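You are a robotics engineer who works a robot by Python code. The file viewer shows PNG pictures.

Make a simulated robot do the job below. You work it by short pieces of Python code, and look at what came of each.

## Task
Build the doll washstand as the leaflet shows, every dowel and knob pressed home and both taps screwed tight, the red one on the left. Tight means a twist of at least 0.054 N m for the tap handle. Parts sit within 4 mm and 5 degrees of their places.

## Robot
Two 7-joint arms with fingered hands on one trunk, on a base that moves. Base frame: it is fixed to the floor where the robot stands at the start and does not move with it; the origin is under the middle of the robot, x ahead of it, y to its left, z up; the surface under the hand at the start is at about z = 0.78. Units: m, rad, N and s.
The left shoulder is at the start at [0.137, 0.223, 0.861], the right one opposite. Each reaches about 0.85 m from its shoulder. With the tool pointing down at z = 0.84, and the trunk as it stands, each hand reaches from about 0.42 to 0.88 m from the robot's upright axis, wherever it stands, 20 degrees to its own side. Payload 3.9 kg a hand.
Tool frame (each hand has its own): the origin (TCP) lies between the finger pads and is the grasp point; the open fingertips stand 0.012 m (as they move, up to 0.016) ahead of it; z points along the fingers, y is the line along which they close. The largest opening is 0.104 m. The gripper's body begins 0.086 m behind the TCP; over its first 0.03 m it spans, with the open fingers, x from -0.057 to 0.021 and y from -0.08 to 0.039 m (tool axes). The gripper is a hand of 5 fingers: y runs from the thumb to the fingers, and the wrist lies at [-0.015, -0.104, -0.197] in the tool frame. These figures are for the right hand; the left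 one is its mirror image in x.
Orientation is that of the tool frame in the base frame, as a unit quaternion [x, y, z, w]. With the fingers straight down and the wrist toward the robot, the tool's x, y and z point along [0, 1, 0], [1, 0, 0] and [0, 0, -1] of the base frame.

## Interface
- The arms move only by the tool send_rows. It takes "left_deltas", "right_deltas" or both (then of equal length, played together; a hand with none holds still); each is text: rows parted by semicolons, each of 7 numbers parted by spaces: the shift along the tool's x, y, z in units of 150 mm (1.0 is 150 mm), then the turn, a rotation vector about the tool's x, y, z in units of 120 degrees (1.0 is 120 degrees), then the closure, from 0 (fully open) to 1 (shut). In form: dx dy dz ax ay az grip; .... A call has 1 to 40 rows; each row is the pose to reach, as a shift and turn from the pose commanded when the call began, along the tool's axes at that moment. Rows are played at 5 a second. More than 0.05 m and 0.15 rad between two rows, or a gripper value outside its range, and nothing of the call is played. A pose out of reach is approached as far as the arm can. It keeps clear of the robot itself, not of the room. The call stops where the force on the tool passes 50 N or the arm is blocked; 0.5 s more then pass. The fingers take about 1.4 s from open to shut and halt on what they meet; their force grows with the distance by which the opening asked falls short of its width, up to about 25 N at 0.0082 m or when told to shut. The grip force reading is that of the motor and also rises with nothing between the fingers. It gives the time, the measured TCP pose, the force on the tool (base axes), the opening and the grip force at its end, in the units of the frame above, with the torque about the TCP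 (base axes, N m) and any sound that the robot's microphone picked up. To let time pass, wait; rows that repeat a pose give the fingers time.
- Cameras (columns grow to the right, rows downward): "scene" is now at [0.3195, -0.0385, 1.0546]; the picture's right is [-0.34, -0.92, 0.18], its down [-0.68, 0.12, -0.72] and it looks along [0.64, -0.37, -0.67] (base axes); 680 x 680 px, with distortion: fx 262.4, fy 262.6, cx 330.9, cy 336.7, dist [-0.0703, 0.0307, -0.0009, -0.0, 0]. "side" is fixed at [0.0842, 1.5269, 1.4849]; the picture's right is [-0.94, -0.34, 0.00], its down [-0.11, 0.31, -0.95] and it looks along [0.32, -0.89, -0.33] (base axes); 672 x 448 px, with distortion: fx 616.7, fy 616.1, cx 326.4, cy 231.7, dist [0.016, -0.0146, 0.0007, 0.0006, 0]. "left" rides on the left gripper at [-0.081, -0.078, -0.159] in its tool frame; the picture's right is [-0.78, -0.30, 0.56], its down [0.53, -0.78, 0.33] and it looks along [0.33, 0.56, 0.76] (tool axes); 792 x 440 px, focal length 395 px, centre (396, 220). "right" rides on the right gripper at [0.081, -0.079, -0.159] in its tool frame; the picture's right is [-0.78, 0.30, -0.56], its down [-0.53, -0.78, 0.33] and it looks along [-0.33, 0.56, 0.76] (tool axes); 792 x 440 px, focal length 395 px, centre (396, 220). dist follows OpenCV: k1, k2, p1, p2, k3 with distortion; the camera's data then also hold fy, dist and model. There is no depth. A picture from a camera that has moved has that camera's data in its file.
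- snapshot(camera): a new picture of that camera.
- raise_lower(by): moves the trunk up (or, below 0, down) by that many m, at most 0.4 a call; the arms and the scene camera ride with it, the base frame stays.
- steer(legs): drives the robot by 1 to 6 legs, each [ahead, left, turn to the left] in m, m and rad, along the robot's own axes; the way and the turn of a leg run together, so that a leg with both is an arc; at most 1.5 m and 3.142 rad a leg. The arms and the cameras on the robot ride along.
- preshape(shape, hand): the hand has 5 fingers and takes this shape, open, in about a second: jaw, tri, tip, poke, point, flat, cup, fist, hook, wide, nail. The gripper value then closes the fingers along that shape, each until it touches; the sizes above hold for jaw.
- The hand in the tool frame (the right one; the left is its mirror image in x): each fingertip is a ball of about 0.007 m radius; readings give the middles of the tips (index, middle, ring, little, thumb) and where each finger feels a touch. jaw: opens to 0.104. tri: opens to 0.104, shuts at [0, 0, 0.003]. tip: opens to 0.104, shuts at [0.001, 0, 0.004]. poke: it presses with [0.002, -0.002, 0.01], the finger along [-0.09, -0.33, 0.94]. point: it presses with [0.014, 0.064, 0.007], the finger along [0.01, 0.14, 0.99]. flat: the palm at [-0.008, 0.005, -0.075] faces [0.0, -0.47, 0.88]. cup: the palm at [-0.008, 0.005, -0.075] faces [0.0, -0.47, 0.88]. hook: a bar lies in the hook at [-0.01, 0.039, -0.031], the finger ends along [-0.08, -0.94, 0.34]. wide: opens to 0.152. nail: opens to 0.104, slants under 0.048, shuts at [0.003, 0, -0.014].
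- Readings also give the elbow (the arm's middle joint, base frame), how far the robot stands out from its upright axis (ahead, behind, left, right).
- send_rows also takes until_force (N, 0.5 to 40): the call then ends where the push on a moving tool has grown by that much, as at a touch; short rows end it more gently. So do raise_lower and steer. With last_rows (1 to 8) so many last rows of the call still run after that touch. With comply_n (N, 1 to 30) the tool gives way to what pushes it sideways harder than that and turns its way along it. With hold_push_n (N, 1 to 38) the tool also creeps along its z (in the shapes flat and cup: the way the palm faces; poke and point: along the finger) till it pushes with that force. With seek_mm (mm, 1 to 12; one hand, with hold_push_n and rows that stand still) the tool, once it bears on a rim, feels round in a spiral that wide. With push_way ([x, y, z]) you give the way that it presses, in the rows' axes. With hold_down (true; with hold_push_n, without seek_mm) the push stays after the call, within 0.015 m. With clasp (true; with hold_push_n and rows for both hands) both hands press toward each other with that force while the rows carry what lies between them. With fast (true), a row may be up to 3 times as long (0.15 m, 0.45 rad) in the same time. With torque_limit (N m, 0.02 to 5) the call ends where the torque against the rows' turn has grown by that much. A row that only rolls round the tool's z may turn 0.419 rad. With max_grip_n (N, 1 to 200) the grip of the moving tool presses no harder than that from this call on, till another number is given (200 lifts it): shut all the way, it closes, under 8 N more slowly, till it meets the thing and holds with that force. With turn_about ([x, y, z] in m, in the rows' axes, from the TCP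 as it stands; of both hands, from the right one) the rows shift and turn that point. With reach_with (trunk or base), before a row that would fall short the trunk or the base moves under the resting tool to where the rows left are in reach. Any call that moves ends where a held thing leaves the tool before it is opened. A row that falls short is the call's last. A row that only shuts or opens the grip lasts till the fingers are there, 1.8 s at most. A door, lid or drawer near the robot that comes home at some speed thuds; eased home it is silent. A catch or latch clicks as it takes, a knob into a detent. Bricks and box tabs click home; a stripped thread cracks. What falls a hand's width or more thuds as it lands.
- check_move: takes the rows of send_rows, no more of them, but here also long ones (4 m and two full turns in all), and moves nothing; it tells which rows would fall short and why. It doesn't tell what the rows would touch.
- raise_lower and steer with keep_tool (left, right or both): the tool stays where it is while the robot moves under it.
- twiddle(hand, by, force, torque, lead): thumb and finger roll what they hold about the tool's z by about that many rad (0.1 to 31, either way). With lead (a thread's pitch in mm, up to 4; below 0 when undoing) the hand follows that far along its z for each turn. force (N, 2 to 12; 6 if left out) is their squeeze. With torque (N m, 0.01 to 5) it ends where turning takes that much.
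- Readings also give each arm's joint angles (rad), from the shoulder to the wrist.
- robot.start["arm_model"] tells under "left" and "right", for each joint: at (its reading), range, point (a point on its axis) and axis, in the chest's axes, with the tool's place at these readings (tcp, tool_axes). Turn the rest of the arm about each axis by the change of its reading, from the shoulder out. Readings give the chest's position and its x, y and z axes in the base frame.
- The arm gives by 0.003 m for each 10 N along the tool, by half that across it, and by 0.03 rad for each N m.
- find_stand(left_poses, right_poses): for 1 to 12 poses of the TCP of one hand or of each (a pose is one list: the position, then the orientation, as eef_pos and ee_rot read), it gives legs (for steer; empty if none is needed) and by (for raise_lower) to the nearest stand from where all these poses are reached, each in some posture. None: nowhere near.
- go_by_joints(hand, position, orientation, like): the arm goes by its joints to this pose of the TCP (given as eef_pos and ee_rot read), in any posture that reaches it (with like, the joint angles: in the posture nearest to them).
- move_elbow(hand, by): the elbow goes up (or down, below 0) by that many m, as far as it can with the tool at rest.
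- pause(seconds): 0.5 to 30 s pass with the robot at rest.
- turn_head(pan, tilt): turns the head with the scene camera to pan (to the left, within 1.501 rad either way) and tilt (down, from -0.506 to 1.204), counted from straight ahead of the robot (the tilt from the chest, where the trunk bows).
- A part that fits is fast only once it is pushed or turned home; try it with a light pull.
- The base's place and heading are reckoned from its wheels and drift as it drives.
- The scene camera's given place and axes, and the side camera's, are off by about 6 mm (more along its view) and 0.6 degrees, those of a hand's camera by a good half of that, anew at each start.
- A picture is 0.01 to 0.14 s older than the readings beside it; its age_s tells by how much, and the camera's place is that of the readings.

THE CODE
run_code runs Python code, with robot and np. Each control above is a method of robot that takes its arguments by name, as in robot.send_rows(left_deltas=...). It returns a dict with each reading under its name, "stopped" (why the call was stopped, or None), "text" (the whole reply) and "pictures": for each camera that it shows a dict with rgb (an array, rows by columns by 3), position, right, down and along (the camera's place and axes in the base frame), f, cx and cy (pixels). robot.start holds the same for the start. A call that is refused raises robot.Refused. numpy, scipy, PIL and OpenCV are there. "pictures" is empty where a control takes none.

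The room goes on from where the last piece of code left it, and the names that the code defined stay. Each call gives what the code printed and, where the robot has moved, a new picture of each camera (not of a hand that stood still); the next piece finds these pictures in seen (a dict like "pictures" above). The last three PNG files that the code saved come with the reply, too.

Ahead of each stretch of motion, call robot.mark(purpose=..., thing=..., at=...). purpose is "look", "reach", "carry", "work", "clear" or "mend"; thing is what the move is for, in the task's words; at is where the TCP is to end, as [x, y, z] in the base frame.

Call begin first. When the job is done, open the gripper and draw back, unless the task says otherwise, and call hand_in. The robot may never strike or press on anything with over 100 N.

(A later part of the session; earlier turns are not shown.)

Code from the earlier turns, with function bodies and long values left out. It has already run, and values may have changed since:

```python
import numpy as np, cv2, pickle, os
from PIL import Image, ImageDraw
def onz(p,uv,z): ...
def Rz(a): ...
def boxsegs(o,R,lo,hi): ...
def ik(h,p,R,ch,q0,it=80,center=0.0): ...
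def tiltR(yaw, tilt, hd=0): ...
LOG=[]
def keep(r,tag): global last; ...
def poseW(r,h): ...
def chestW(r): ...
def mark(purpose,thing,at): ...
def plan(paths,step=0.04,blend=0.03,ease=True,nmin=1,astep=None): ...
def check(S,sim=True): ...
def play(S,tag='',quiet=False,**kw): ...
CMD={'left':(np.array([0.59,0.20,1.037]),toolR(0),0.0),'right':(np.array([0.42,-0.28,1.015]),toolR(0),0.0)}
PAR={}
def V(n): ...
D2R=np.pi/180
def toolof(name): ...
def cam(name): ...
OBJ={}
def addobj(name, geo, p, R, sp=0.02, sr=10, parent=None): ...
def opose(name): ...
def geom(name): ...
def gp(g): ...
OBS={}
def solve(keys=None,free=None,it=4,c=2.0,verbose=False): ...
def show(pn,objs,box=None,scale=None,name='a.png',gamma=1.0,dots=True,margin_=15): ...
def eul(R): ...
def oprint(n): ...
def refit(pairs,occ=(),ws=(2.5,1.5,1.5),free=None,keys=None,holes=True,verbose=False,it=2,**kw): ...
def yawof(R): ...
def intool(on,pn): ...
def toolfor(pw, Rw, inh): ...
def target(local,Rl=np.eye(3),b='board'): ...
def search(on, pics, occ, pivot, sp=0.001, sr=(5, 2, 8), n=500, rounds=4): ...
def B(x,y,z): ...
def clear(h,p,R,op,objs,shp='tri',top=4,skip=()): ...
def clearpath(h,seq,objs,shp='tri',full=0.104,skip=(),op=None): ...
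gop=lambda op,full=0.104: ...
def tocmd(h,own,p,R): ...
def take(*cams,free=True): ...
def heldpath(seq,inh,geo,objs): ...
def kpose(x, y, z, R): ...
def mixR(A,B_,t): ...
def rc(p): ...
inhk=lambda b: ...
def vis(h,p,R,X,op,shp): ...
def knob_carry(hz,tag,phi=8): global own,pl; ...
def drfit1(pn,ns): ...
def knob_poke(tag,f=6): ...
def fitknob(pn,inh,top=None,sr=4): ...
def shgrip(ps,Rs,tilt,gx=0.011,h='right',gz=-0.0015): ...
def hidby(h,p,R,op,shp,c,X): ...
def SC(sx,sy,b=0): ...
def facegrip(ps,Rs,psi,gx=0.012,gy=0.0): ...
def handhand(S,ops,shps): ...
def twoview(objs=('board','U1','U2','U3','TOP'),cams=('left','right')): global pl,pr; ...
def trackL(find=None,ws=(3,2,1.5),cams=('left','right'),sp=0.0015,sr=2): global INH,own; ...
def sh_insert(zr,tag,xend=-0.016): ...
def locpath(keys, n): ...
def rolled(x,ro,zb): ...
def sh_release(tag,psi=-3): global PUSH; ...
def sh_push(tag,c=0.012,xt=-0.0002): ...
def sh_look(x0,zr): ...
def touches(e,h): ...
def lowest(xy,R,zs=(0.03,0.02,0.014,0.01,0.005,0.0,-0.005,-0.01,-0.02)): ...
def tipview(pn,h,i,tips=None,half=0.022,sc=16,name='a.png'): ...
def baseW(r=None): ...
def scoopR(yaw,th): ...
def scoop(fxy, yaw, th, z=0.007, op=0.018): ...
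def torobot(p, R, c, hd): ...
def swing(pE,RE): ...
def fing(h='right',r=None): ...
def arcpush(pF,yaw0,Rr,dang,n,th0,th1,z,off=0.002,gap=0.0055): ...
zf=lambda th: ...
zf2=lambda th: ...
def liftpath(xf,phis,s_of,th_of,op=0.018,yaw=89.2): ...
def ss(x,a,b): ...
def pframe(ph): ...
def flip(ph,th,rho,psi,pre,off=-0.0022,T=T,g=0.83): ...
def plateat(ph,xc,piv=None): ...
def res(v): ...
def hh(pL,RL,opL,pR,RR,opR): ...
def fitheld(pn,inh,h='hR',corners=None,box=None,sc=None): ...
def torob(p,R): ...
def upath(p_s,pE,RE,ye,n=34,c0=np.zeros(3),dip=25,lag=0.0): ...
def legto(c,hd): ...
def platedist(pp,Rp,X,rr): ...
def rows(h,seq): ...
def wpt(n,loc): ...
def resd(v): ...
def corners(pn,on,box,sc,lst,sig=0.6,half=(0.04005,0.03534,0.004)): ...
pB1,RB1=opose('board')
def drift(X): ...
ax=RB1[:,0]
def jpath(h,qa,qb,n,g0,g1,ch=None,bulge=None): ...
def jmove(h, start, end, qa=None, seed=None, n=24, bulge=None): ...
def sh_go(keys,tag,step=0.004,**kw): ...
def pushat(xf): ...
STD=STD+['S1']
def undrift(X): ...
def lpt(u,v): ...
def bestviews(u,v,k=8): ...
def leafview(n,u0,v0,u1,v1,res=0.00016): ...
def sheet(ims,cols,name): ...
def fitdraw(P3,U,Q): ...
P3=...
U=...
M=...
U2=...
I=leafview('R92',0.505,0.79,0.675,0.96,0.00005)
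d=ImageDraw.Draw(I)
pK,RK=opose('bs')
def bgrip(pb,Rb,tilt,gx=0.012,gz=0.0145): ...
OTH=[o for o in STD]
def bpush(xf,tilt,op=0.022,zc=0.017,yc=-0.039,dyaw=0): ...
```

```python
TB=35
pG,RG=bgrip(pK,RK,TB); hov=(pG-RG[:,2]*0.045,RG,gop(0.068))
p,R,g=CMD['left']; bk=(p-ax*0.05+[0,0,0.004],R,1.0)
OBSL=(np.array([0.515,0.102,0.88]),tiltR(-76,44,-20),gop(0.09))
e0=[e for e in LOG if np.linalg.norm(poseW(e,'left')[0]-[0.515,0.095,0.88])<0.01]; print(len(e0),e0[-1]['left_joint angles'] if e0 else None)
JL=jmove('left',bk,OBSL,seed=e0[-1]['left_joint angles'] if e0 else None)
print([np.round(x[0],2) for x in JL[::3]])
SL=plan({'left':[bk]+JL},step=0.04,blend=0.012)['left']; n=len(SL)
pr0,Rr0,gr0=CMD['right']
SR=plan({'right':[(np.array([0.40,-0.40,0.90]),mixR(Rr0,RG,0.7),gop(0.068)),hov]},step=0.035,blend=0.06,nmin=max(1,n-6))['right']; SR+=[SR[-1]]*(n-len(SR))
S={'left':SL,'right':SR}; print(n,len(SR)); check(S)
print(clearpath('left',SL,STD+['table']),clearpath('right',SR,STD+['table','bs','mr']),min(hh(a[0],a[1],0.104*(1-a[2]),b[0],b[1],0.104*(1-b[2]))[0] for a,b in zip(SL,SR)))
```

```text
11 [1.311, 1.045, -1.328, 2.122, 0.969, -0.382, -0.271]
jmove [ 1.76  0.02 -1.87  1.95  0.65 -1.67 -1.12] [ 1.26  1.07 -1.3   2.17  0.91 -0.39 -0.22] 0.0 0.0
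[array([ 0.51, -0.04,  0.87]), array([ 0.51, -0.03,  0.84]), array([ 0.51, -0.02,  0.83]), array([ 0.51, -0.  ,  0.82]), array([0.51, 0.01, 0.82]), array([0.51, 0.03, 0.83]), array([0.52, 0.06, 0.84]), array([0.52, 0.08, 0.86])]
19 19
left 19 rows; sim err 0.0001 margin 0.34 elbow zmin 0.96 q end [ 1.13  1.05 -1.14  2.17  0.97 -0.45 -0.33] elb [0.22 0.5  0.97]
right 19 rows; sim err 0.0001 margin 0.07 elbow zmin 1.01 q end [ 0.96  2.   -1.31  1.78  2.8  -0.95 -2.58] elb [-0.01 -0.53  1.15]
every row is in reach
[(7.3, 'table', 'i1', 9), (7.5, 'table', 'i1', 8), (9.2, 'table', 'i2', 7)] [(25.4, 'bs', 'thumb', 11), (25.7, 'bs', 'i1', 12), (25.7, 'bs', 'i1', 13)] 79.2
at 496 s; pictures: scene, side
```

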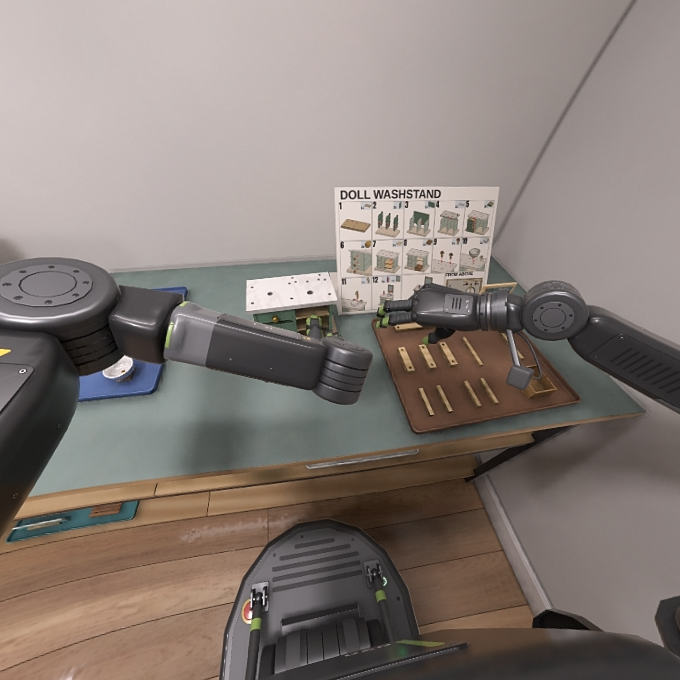

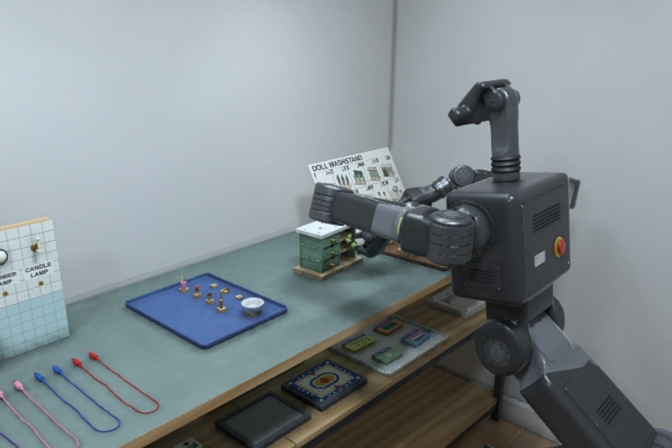

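```python
def straight(J,p0,p1,lift=0.0):
    n=len(J); return [(p0+(p1-p0)*(k+1)/n+np.array([0,0,lift*np.sin(np.pi*(k+1)/n)]),R,g) for k,(p,R,g) in enumerate(J)]
JL=straight(JL,bk[0],OBSL[0])
SL=plan({'left':[bk]+JL},step=0.04,blend=0.012)['left']; n=len(SL)
SR=plan({'right':[(np.array([0.40,-0.40,0.905]),mixR(Rr0,RG,0.7),gop(0.068)),hov]},step=0.035,blend=0.06,nmin=max(1,n-3))['right']; SR+=[SR[-1]]*(n-len(SR))
S={'left':SL,'right':SR}; cl=clearpath('left',SL,STD+['table']); print(cl,clearpath('right',SR,STD+['table','bs','mr']))
if check(S) and cl[0][0]>8:
    mark('reach','basket',hov[0])
    r=play(S,'bs hover')
    pl,pr=take('left','right')
    show(pr,['bs'],name='s1.png',margin_=60); show(pl,['board','U1','U2','U3','TOP','S1','S2'],name='s2.png')
```

```text
[(24.7, 'S1', 'i1', 0), (25.9, 'TOP', 'm1', 18), (26.7, 'K3', 'm1', 16)] [(25.6, 'bs', 'thumb', 14), (25.7, 'bs', 'i1', 15), (25.7, 'bs', 'i1', 16)]
left 19 rows; sim err 0.0001 margin 0.34 elbow zmin 0.96 q end [ 1.08  1.04 -1.08  2.17  0.99 -0.47 -0.37] elb [0.22 0.5  0.96]
right 19 rows; sim err 0.0001 margin 0.08 elbow zmin 1.01 q end [ 0.97  1.99 -1.32  1.78  2.79 -0.96 -2.57] elb [-0.02 -0.53  1.15]
every row is in reach
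t=502.7 stopped=None
  left [0.5169 0.1022 0.8782] yaw -84.23 z [ 0.6526 -0.2351 -0.7203] F [-0.3 -0.2 -0.7] M [ 0.01  0.   -0.01] open 0.0911 gf 0.1 
     q [1.084, 1.035, -1.082, 2.169, 1.004, -0.478, -0.377] elb [0.219 0.503 0.963]
  right [ 0.3431 -0.5012  0.8358] yaw 90.59 z [ 0.5703  0.0056 -0.8214] F [-1.  -0.2  0.6] M [ 0.01  0.01 -0.01] open 0.0704 gf 0.0 
     q [1.255, 1.972, -1.48, 1.773, 2.625, -1.012, -2.449] elb [-0.027 -0.527  1.112]
  | left joints allow a turn about the tool's z of: [4.363, -1.92]
  | right joints allow a turn about the tool's z of: [2.443, -1.745]
  meas-cmd left [ 1.9  0.2 -1.8] [ 0.28 -0.02 -0.09]
  meas-cmd right [ 0.1 -0.2 -2.7] [0.06 0.14 0.16]
s1.png box (245, 200, 469, 440) scale 4.167
s2.png box (297, 94, 560, 406) scale 3.205
at 503 s; pictures: scene, right, left, side, s1.png, s2.png
```

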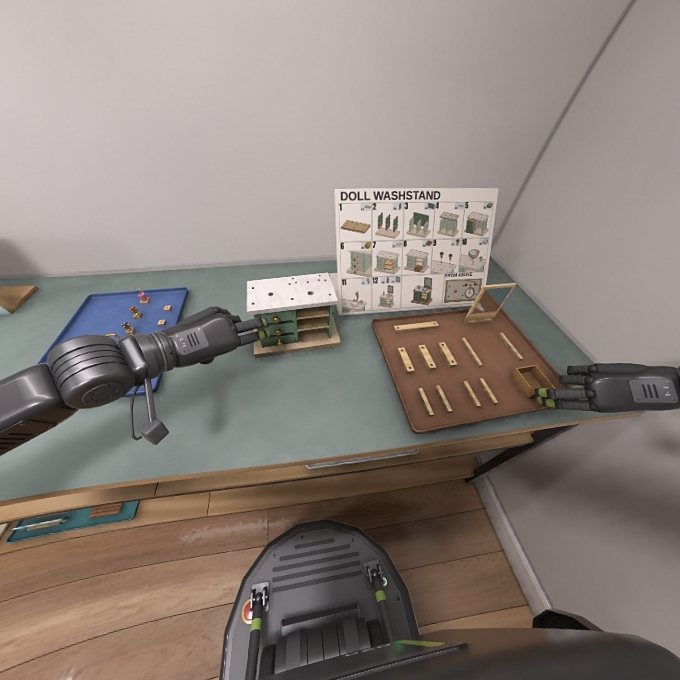

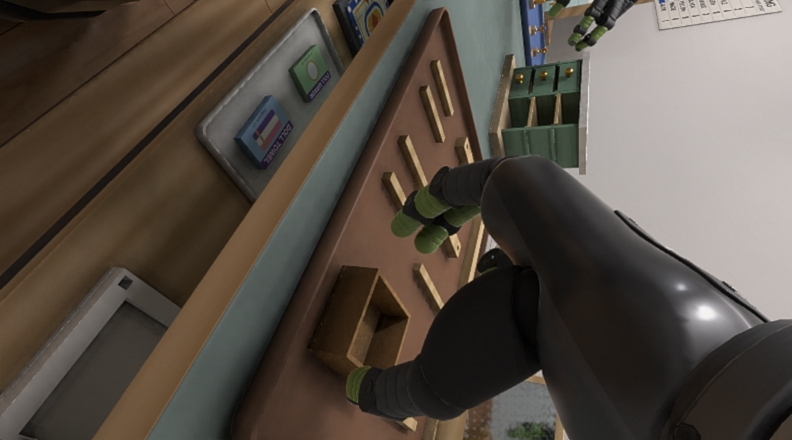

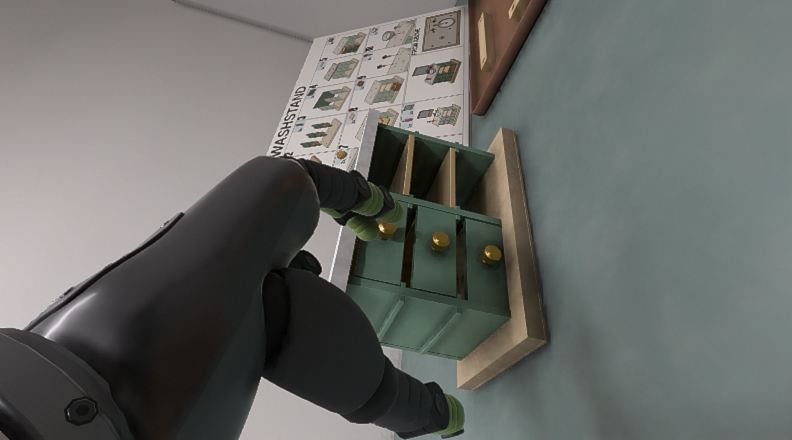

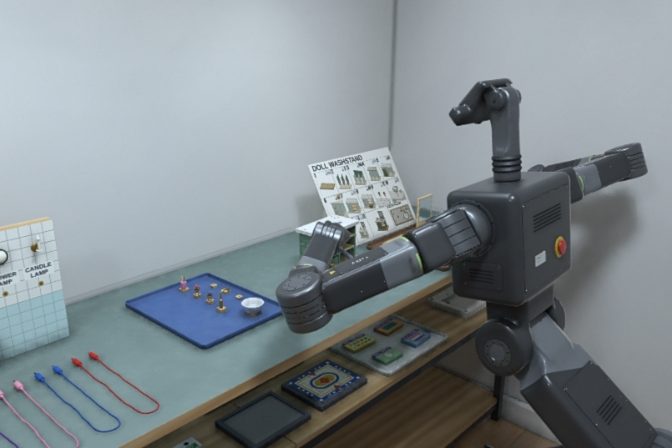

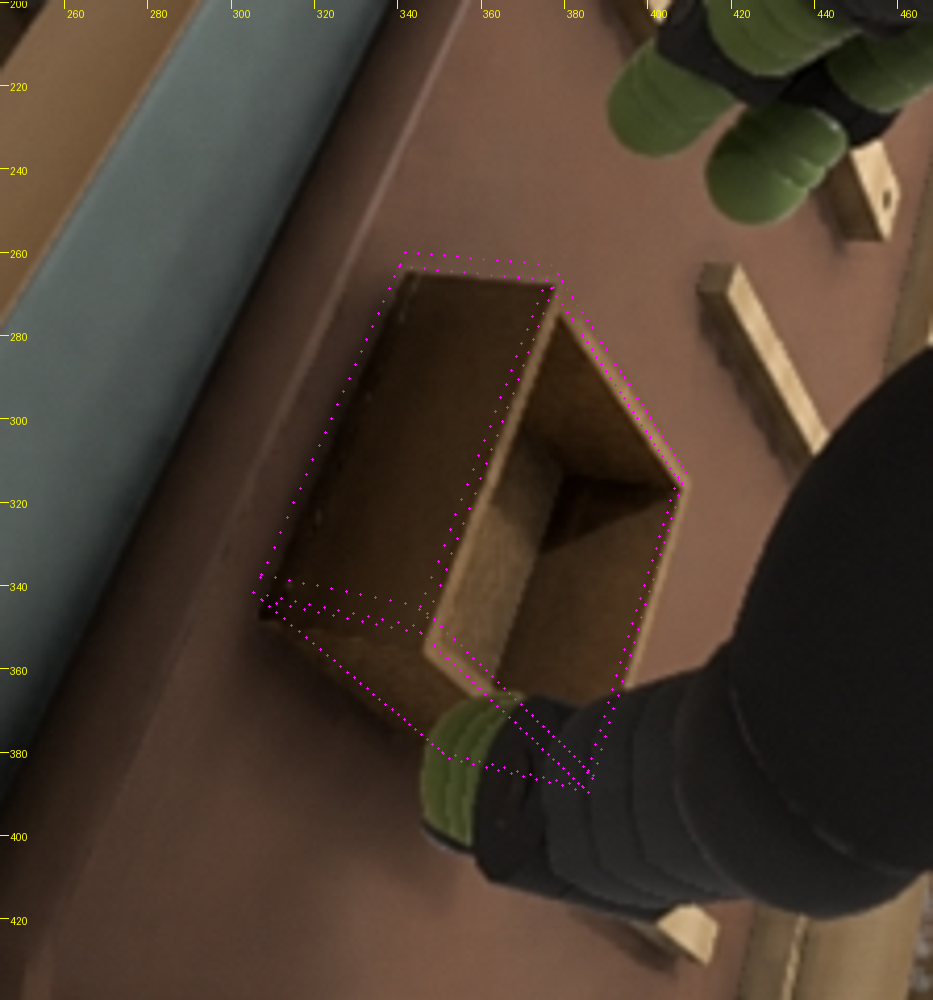

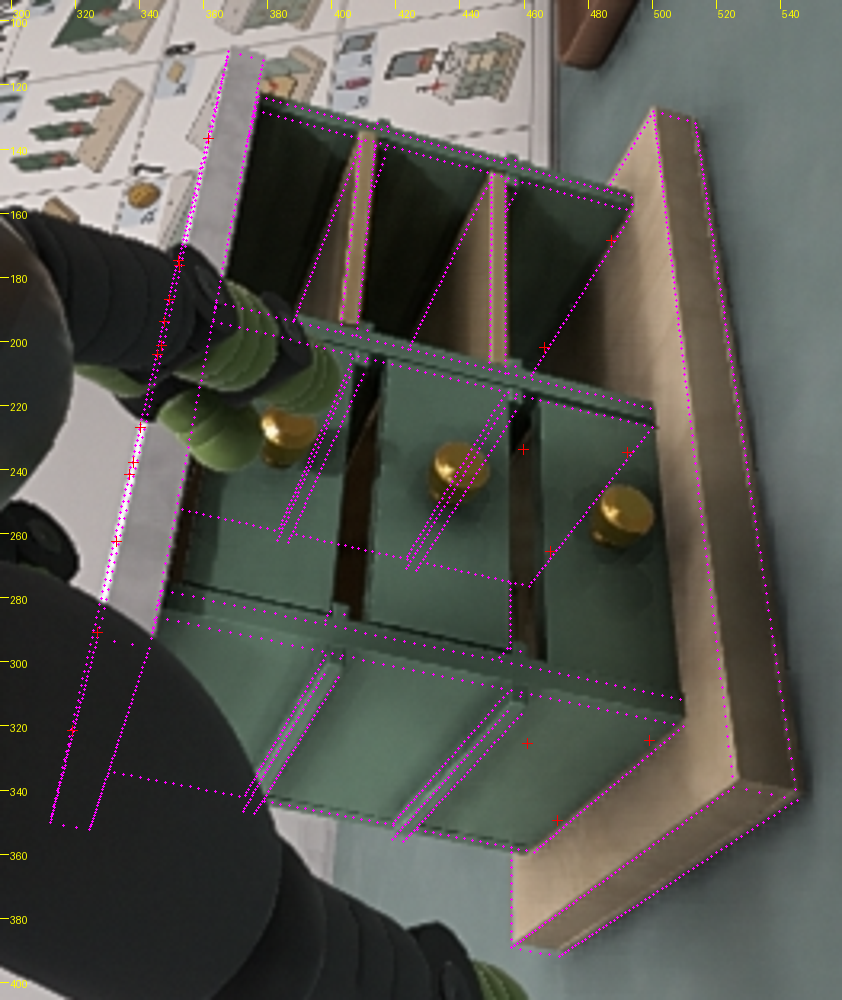

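```python
p,R=opose('bs'); addobj('bs','bask',p,R,sp=[0.005,0.005,0.001],sr=[0.3,0.3,3])
HB=(0.03168,0.02653,0.02465)
corners(pr,'bs',(245,200),4.167,[((-1,1,0),(404,272)),((-1,1,1),(556,283)),((-1,-1,0),(259,618)),((-1,-1,1),(423,652)),((1,1,1),(691,484))],half=HB)
solve(free=['obj:bs']); refit([(pr,'bs')],free=['obj:bs'],ws=(1.5,1.5)); oprint('bs'); show(pr,['bs'],name='s1.png',margin_=30)
pK,RK=opose('bs'); RK=Rz(yawof(RK))
pG,RG=tocmd('right',pr,*bgrip(pK,RK,TB,gx=0.013,gz=0.015)); print(pG,CMD['right'][0])
rim=onz(cam(pr),[(357,200),(305,312),(270,385),(250,435)],0.792); print(rim)
S=plan({'right':[(pG-RG[:,2]*0.028,RG,gop(0.068)),(pG,RG,gop(0.068))]},step=0.012,blend=0.005)
print(clearpath('right',S['right'],['bs','table'])); ok=check(S)
```

```text
bs [ 391.  -503.   785.8] rpy [-0.24  0.42  1.3 ] sd [0.42 0.26 0.3 ] [0.16 0.18 0.21]
s1.png box (276, 234, 440, 423) scale 5.291
[ 0.3701 -0.5033  0.8053] [ 0.343  -0.501   0.8385]
[[ 0.3375 -0.4436  0.792 ]
 [ 0.3384 -0.5192  0.792 ]
 [ 0.3382 -0.5561  0.792 ]
 [ 0.3404 -0.5767  0.792 ]]
[(6.5, 'table', 'i1', 5), (6.7, 'bs', 'thumb', 3), (6.7, 'bs', 'thumb', 4)]
right 6 rows; sim err 0.0002 margin 0.23 elbow zmin 1.10 q end [ 1.25  1.85 -1.53  1.68  2.63 -0.97 -2.5 ] elb [ 0.   -0.54  1.1 ]
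every row is in reach
at 503 s; pictures: scene, side, s1.png
```

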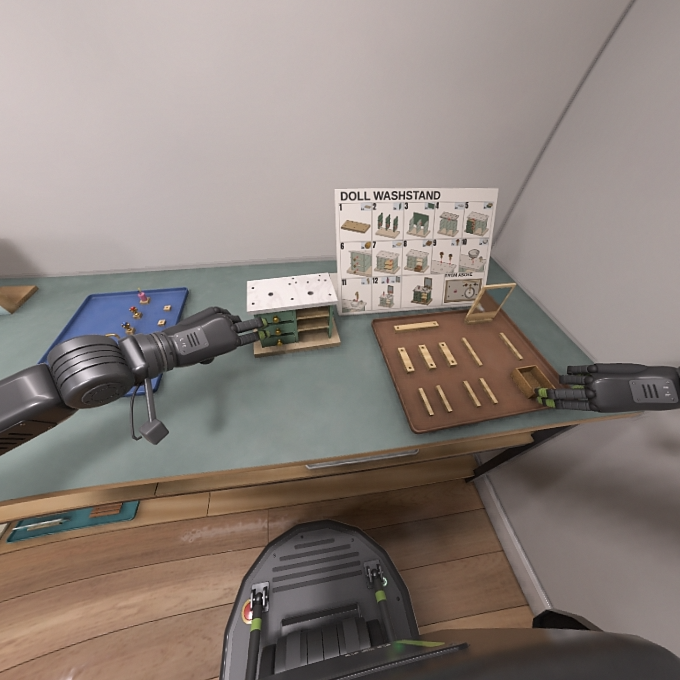

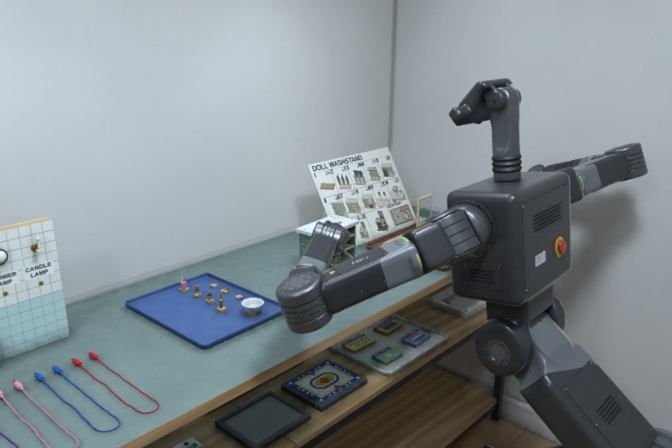

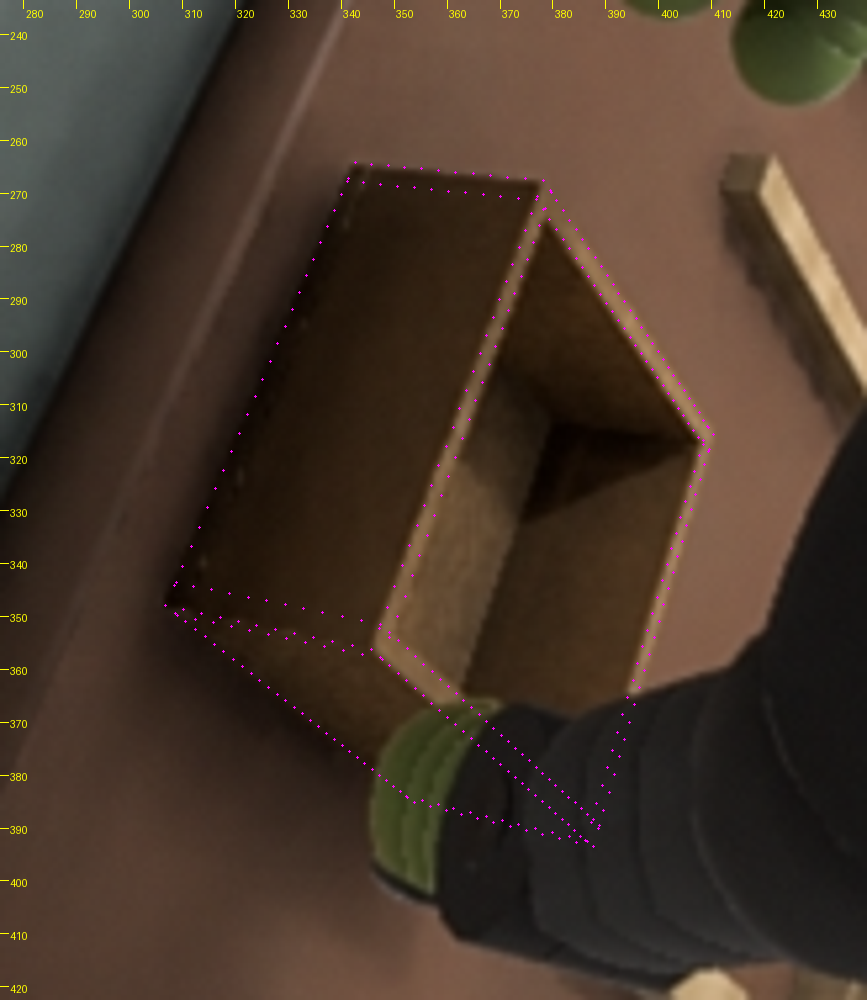

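```python
mark('reach','basket',pG)
S['right']=[(p-np.array([0,0,0.001]),R,g) for p,R,g in S['right']]
r=play(S,'bs down',until_force=4)
pr=take('right'); PAR['pic:'+pr]['s'][:]=[0.002]*3+[0.2*D2R]*3
refit([(pr,'bs')],free=['pic:'+pr],ws=(3,2,1.5)); INB=intool('bs',pr); f=np.array(last['right_fingertips'])
print(V('pic:'+pr)); print([np.round(INB[1].T@(f[i]-INB[0])*1000,1) for i in (0,1,4)]); show(pr,['bs'],name='s1.png',margin_=30)
```

```text
t=505.0 stopped=None
  right [ 0.3704 -0.5034  0.8034] yaw 91.06 z [ 0.5719  0.0102 -0.8203] F [-0.  -0.4  0.2] M [-0.02  0.01  0.02] open 0.0704 gf 0.2 
     q [1.251, 1.855, -1.534, 1.684, 2.634, -0.969, -2.496] elb [ 0.003 -0.538  1.099]
  | right joints allow a turn about the tool's z of: [2.443, -1.745]
  meas-cmd right [ 0.3 -0.1 -0.9] [ 0.02  0.19 -0.17]
[-0.0011 -0.0001  0.0008  0.0007  0.0038 -0.0015]
[array([-27.2,  41.7,   9.6]), array([-11.9,  41.6,  20.2]), array([-20.2, -43.7,  15.1])]
s1.png box (309, 207, 477, 417) scale 4.762
at 505 s; pictures: scene, right, side, s1.png
```

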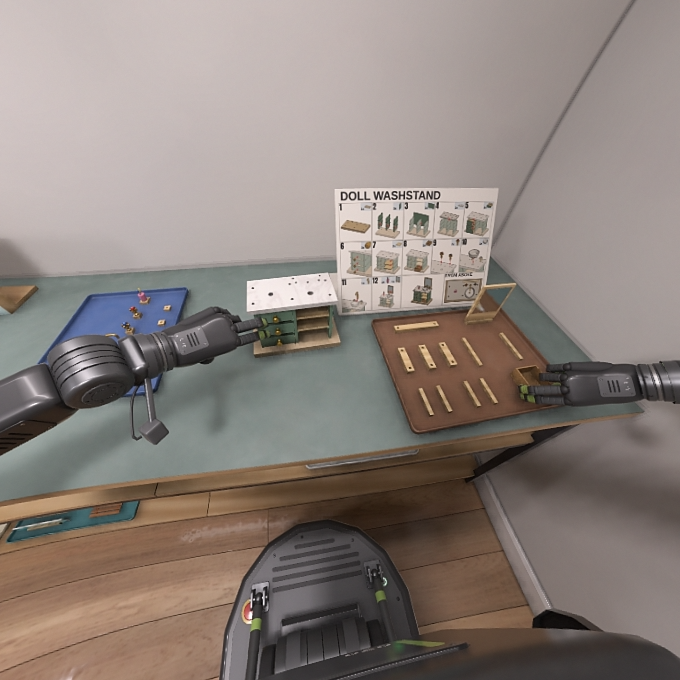

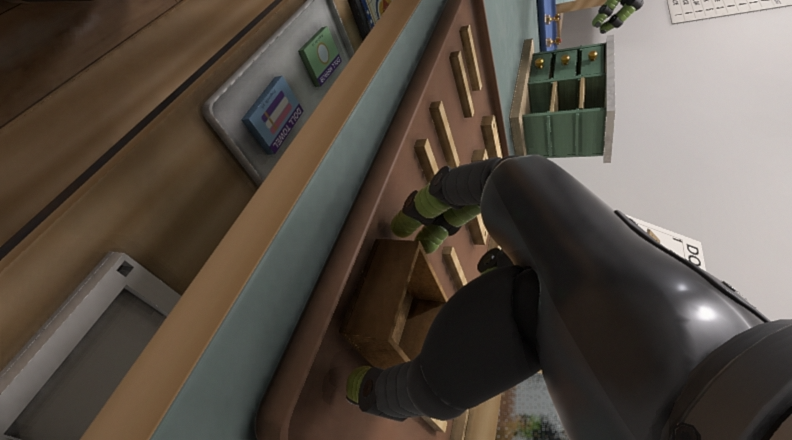

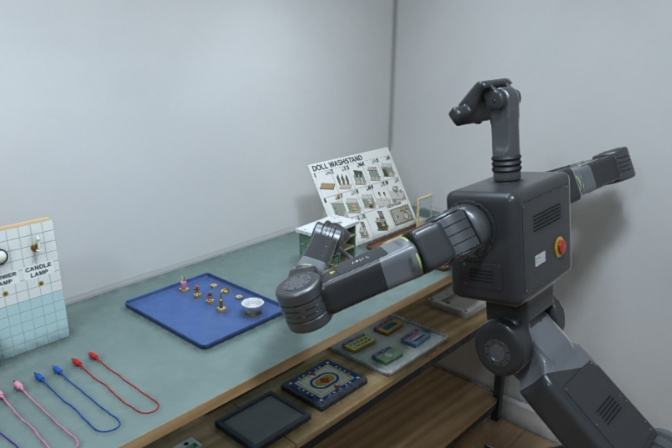

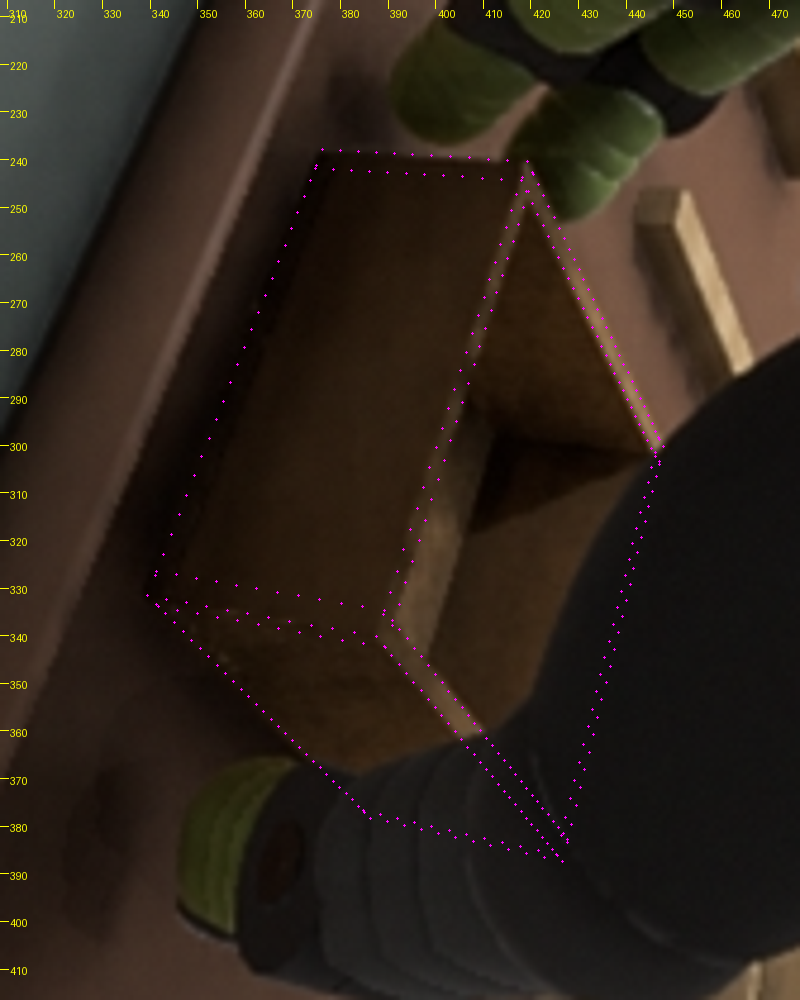

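```python
p,R,g=CMD['right']; p=p+np.array([0.0015,0.001,0])
r=play({'right':[(p,R,g),(p,R,1.0)]},'bs grip',max_grip_n=8); fing()
t=touches(r,'right')
if t and t[4] is not None and 0.045<r['right_opening']<0.058:
    mark('carry','basket',p+[0,0,0.035])
    r=play(plan({'right':[(p+[0,0,0.035],R,1.0)]},step=0.012),'bs lift'); fing()
    pr=take('right'); tp,tR=toolof(pr)
    for k in [k for k in OBS if k[1]=='bs']: OBS.pop(k)
    addobj('bs','bask',tp+tR@(INB[0]+tR.T@np.array([-0.0015,-0.001,0])),tR@INB[1],sp=0.0015,sr=2)
    search('bs',[pr],['bs'],tp,sp=0.0008,sr=(2,2,2),n=150,rounds=3)
    refit([(pr,'bs')],free=['obj:bs'],ws=(2,1.5)); oprint('bs'); INB=intool('bs',pr); f=np.array(last['right_fingertips'])
    print([np.round(INB[1].T@(f[i]-INB[0])*1000,1) for i in (0,1,4)]); show(pr,['bs'],name='s1.png',margin_=30)
```

```text
t=506.5 stopped=None
  right [ 0.3708 -0.5024  0.8018] yaw 91.06 z [ 0.5719  0.0102 -0.8203] F [-0.4  0.  -0.4] M [ 0.01 -0.04  0.01] open 0.049 gf 8.6 
     q [1.25, 1.852, -1.532, 1.686, 2.632, -0.965, -2.494] elb [ 0.005 -0.539  1.096]
  | right_touch: [[0.0086, 0.0242, 0.0034], [-0.0095, 0.025, 0.0036], -, -, [0.0, -0.0292, 0.0034]]
  | right joints allow a turn about the tool's z of: [2.443, -1.745]
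  meas-cmd right [-0.8 -0.  -2.5] [ 0.02  0.19 -0.17]
   i [ 365.8 -472.8  793.6] tool [ 8.4 29.7  4.1] touch-mid W [-0.5 -5.5  0.5]
   m [ 379.7 -472.1  803.6] tool [-8.7 30.1  3.9] touch-mid W [ 0.6 -5.1  0.7]
   t [ 373.2 -537.4  799.1] tool [  0.1 -35.1   3.2] touch-mid W [ 0.1  5.9 -0.1]
t=507.8 stopped=None
  right [ 0.3713 -0.5017  0.8372] yaw 91.02 z [ 0.5706  0.008  -0.8212] F [-0.4 -0.1  0.5] M [0.   0.04 0.01] open 0.047 gf 8.1 
     q [1.258, 1.89, -1.438, 1.712, 2.592, -1.028, -2.396] elb [-0.006 -0.534  1.105]
  | right_touch: [[0.0089, 0.0237, 0.0037], [-0.0091, 0.0237, 0.0039], -, -, [0.0006, -0.0298, 0.003]]
  | right joints allow a turn about the tool's z of: [2.269, -1.745]
  meas-cmd right [-0.2  0.6 -2.1] [-0.1   0.28 -0.21]
   i [ 365.8 -472.9  828.5] tool [ 9.  29.   4.2] touch-mid W [-0.1 -5.3  0.5]
   m [ 380.2 -471.5  838.9] tool [-8.7 30.1  3.9] touch-mid W [ 0.4 -6.4  0.2]
   t [ 373.7 -536.8  834.6] tool [  0.1 -35.1   3.2] touch-mid W [-0.6  5.3 -0.1]
bs [ 391.6 -506.8  820.5] rpy [-6.43  3.81  1.2 ] sd [0.68 0.65 0.51] [0.43 0.56 0.65]
[array([-25.4,  32.6,  11.4]), array([-11.8,  32.4,  22.8]), array([-19.2, -31.8,  10.6])]
s1.png box (312, 213, 468, 421) scale 4.808
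at 508 s; pictures: scene, right, side, s1.png
```

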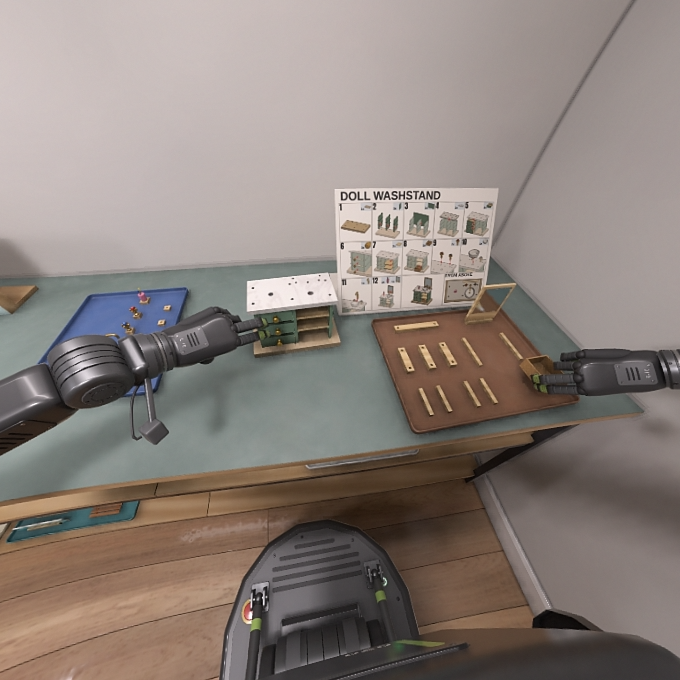

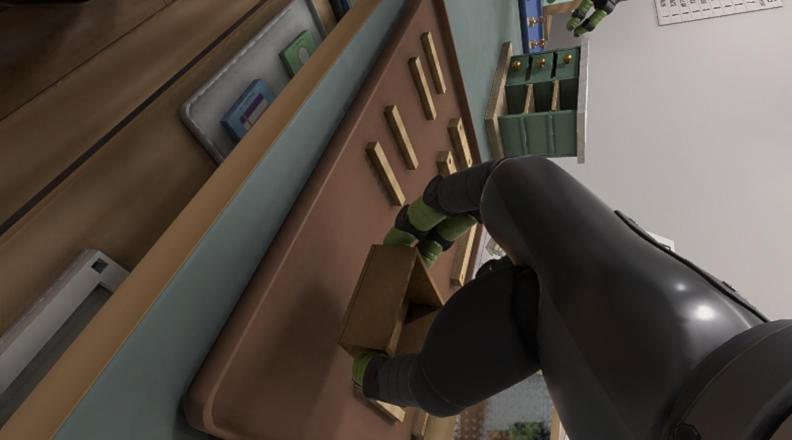

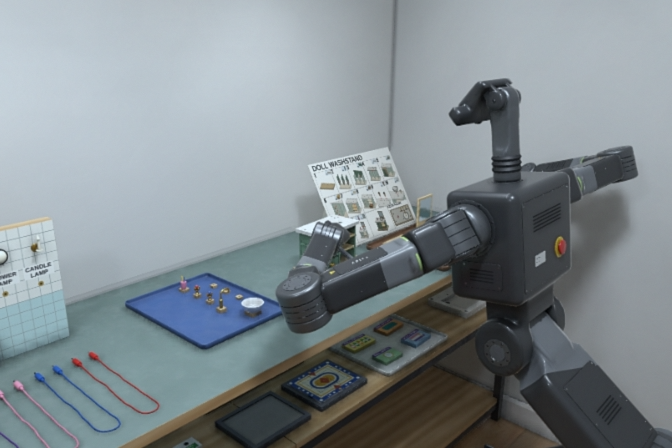

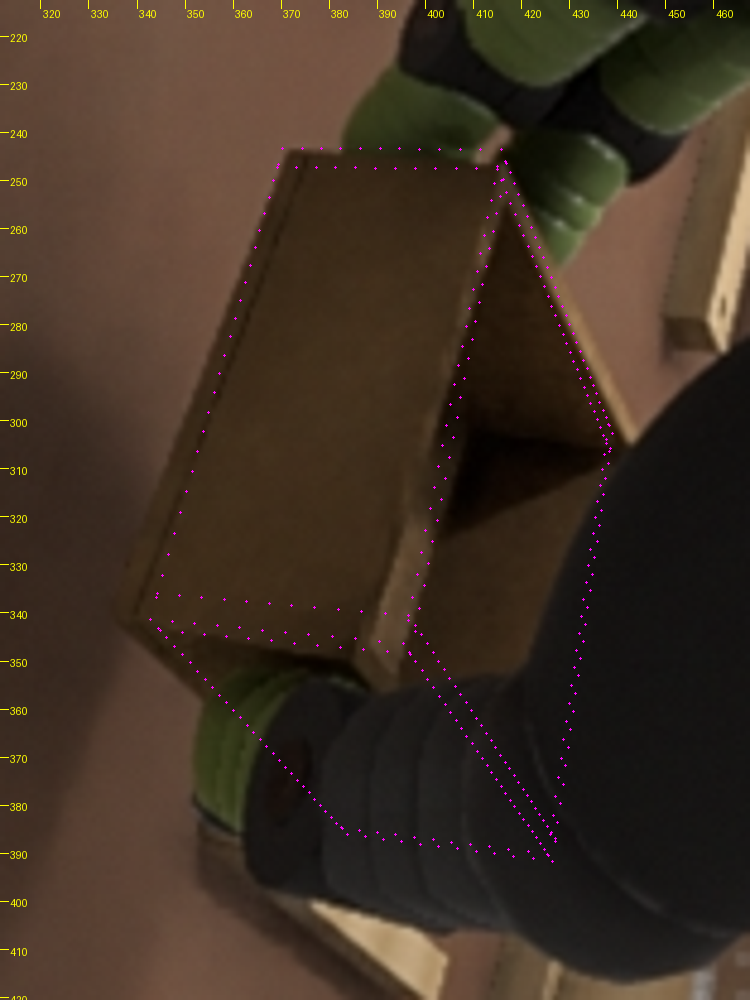

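```python
def refresh(o,p=None,R=None,**kw):
    p_,R_=opose(o)
    for k in [k for k in OBS if k[1]==o]: OBS.pop(k)
    addobj(o,OBJ[o]['geo'],p_ if p is None else p,R_ if R is None else R,**kw)
refresh('bs',R=Rz(1.2),sp=0.003,sr=3)
corners(pr,'bs',(312,213),4.808,[((-1,1,0),(288,150)),((-1,1,1),(503,165)),((-1,-1,0),(114,622)),((-1,-1,1),(352,660))],half=HB)
solve(free=['obj:bs']); refit([(pr,'bs')],free=['obj:bs'],ws=(1.5,1.5)); oprint('bs'); INB=intool('bs',pr)
print([np.round(INB[1].T@(f[i]-INB[0])*1000,1) for i in (0,1,4)]); show(pr,['bs'],name='s1.png',margin_=30)
pc,Rc=toolfor(*target([-0.088,-0.039,0.0065]),INB)
p,R,g=CMD['right']
S=plan({'right':[(p+[0.02,0.04,0.03],R,1.0),(pc+np.array([-0.03,-0.09,0.035]),Rc,1.0),(pc-ax*0.015+[0,0,0.004],Rc,1.0),(pc,Rc,1.0)]},step=0.035,blend=0.04)
ok=check(S); print(clearpath('right',S['right'],STD+['table','mr'],op=0.05),heldpath(S['right'],INB,'bask',STD+['table']))
pL,RL,_=CMD['left']; print(min(hh(pL,RL,0.09,b[0],b[1],0.05) for b in S['right']))
```

```text
bs [ 390.3 -507.5  821.5] rpy [-0.93  0.78  1.75] sd [0.41 0.44 0.37] [0.25 0.3  0.45]
[array([-23.3,  34.5,   8.6]), array([-9.1, 35.3, 19.2]), array([-17.3, -29.8,  13.6])]
s1.png box (304, 213, 475, 425) scale 4.717
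right 17 rows; sim err 0.0001 margin 0.27 elbow zmin 0.95 q end [ 1.2   0.75 -1.23  2.07  0.97 -0.88 -0.52] elb [ 0.29 -0.43  0.95]
every row is in reach
[(18.5, 'table', 'i1', 16), (21.0, 'table', 'i1', 15), (26.6, 'table', 'i1', 14)] [(6.5, 'board', 16), (11.1, 'board', 15), (22.0, 'board', 14), (33.3, 'table', 13)]
(np.float64(51.1), 'i2', 'palm')
at 508 s; pictures: scene, side, s1.png
```

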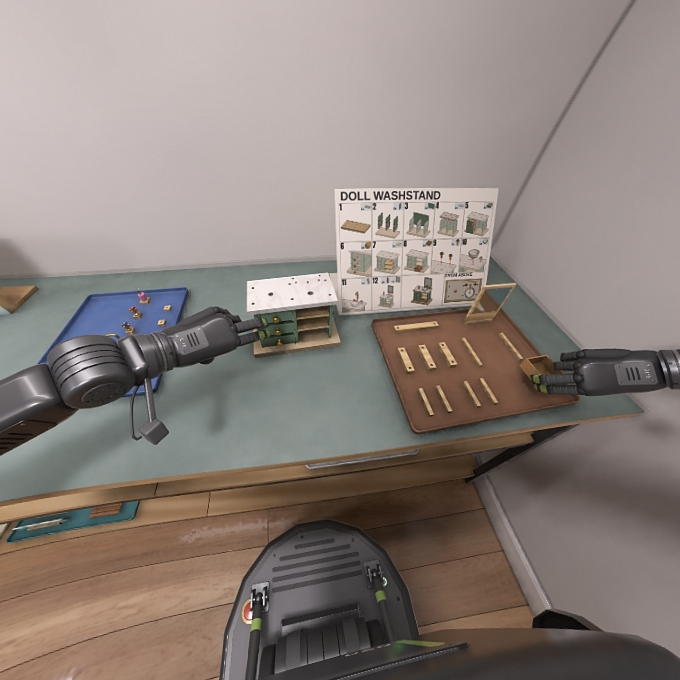

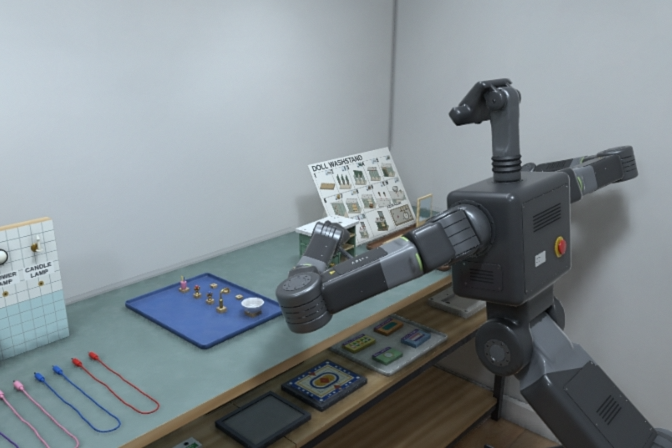

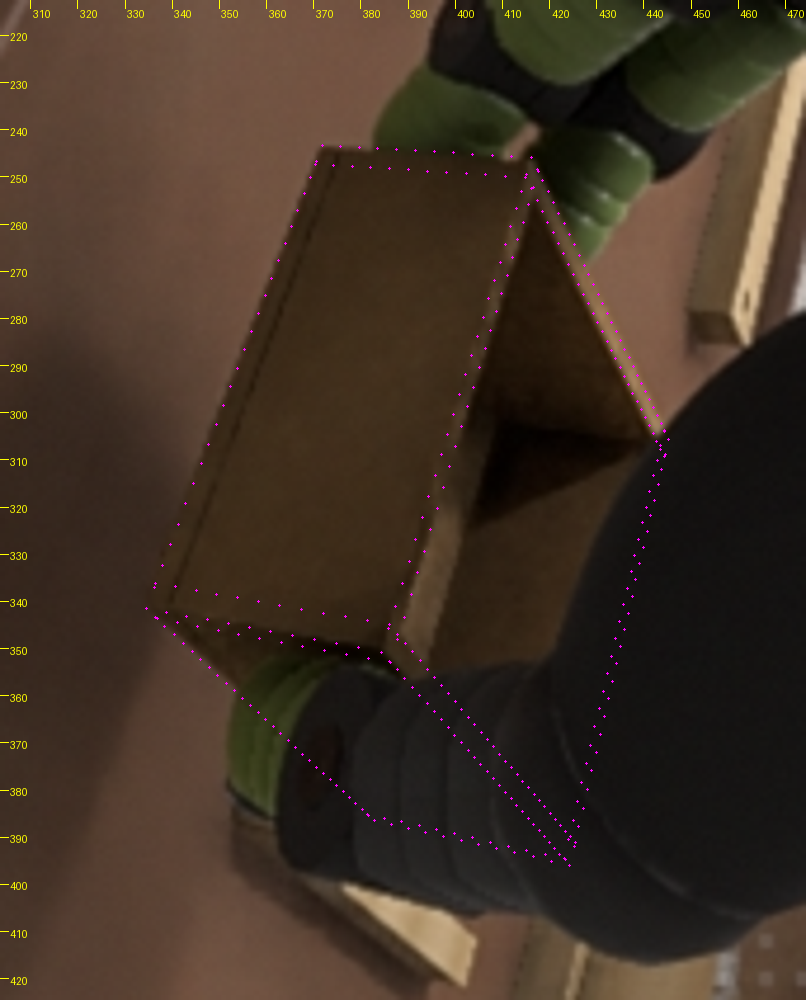

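```python
pc=pc+np.array([0,0,0.002])-ax*0.003
S=plan({'right':[(p+[0.02,0.04,0.03],R,1.0),(pc+np.array([-0.03,-0.09,0.035]),Rc,1.0),(pc-ax*0.015+[0,0,0.004],Rc,1.0),(pc,Rc,1.0)]},step=0.035,blend=0.04)
mark('carry','basket',pc)
r=play(S,'bs carry')
REF=['board','U1','U2','U3','TOP']
def look2(o,inh,h,ws=(3,2,1.5),sp=0.002,sr=2,extra=(),boxes=(None,None)):
    global pl,pr
    pl,pr=take('left','right'); own=pl if h=='left' else pr
    refit([(n,k) for n in (pl,pr) for k in REF],occ=STD+list(extra),free=['pic:'+pl,'pic:'+pr],ws=(3,2,1.5))
    tp,tR=toolof(own); refresh(o,tp+tR@inh[0],tR@inh[1],sp=sp,sr=sr)
    if ws: refit([(n,o) for n in (pl,pr)],occ=STD+[o]+list(extra),free=['obj:'+o],ws=ws)
    return rep2(o,own,boxes)
def rep2(o,own,boxes=(None,None),ctx=()):
    p,R=opose(o); print(o,'in board',np.round(RB1.T@(p-pB1)*1000,2),np.round(eul(RB1.T@R),2),'pic corr',np.round(V('pic:'+pl)[:3]*1000,1),np.round(V('pic:'+pr)[:3]*1000,1))
    show(pl,[o]+list(ctx),name='s1.png',box=boxes[0],margin_=30); show(pr,[o]+list(ctx),name='s2.png',box=boxes[1],margin_=30); return intool(o,own)
INB2=look2('bs',INB,'right',ws=None)
show(pr,REF,name='s3.png')
```

```text
t=512.3 stopped=None
  right [ 0.5037 -0.0432  0.8166] yaw 92.37 z [ 0.5837  0.0356 -0.8112] F [-0.1  0.7 -0.3] M [-0.    0.01  0.03] open 0.0475 gf 7.4 
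     q [1.187, 0.761, -1.21, 2.093, 0.958, -0.894, -0.513] elb [ 0.287 -0.431  0.941]
  | right_touch: [[0.0095, 0.0239, 0.0035], [-0.0086, 0.0239, 0.0047], -, -, [0.0001, -0.0299, 0.0025]]
  | right joints allow a turn about the tool's z of: [2.269, -4.014]
  meas-cmd right [-0.2 -1.4 -2.2] [-0.09 -0.07 -0.05]
bs in board [-90.22 -38.42   6.17] [ 0.18 -0.01 -0.12] pic corr [ 1.   0.2 -0.4] [ 0.6  1.1 -1.1]
s1.png box (441, 45, 578, 224) scale 5.587
s2.png box (304, 213, 475, 425) scale 4.717
s3.png box (320, 160, 629, 440) scale 3.571
at 512 s; pictures: scene, right, side, s1.png, s2.png, s3.png
```

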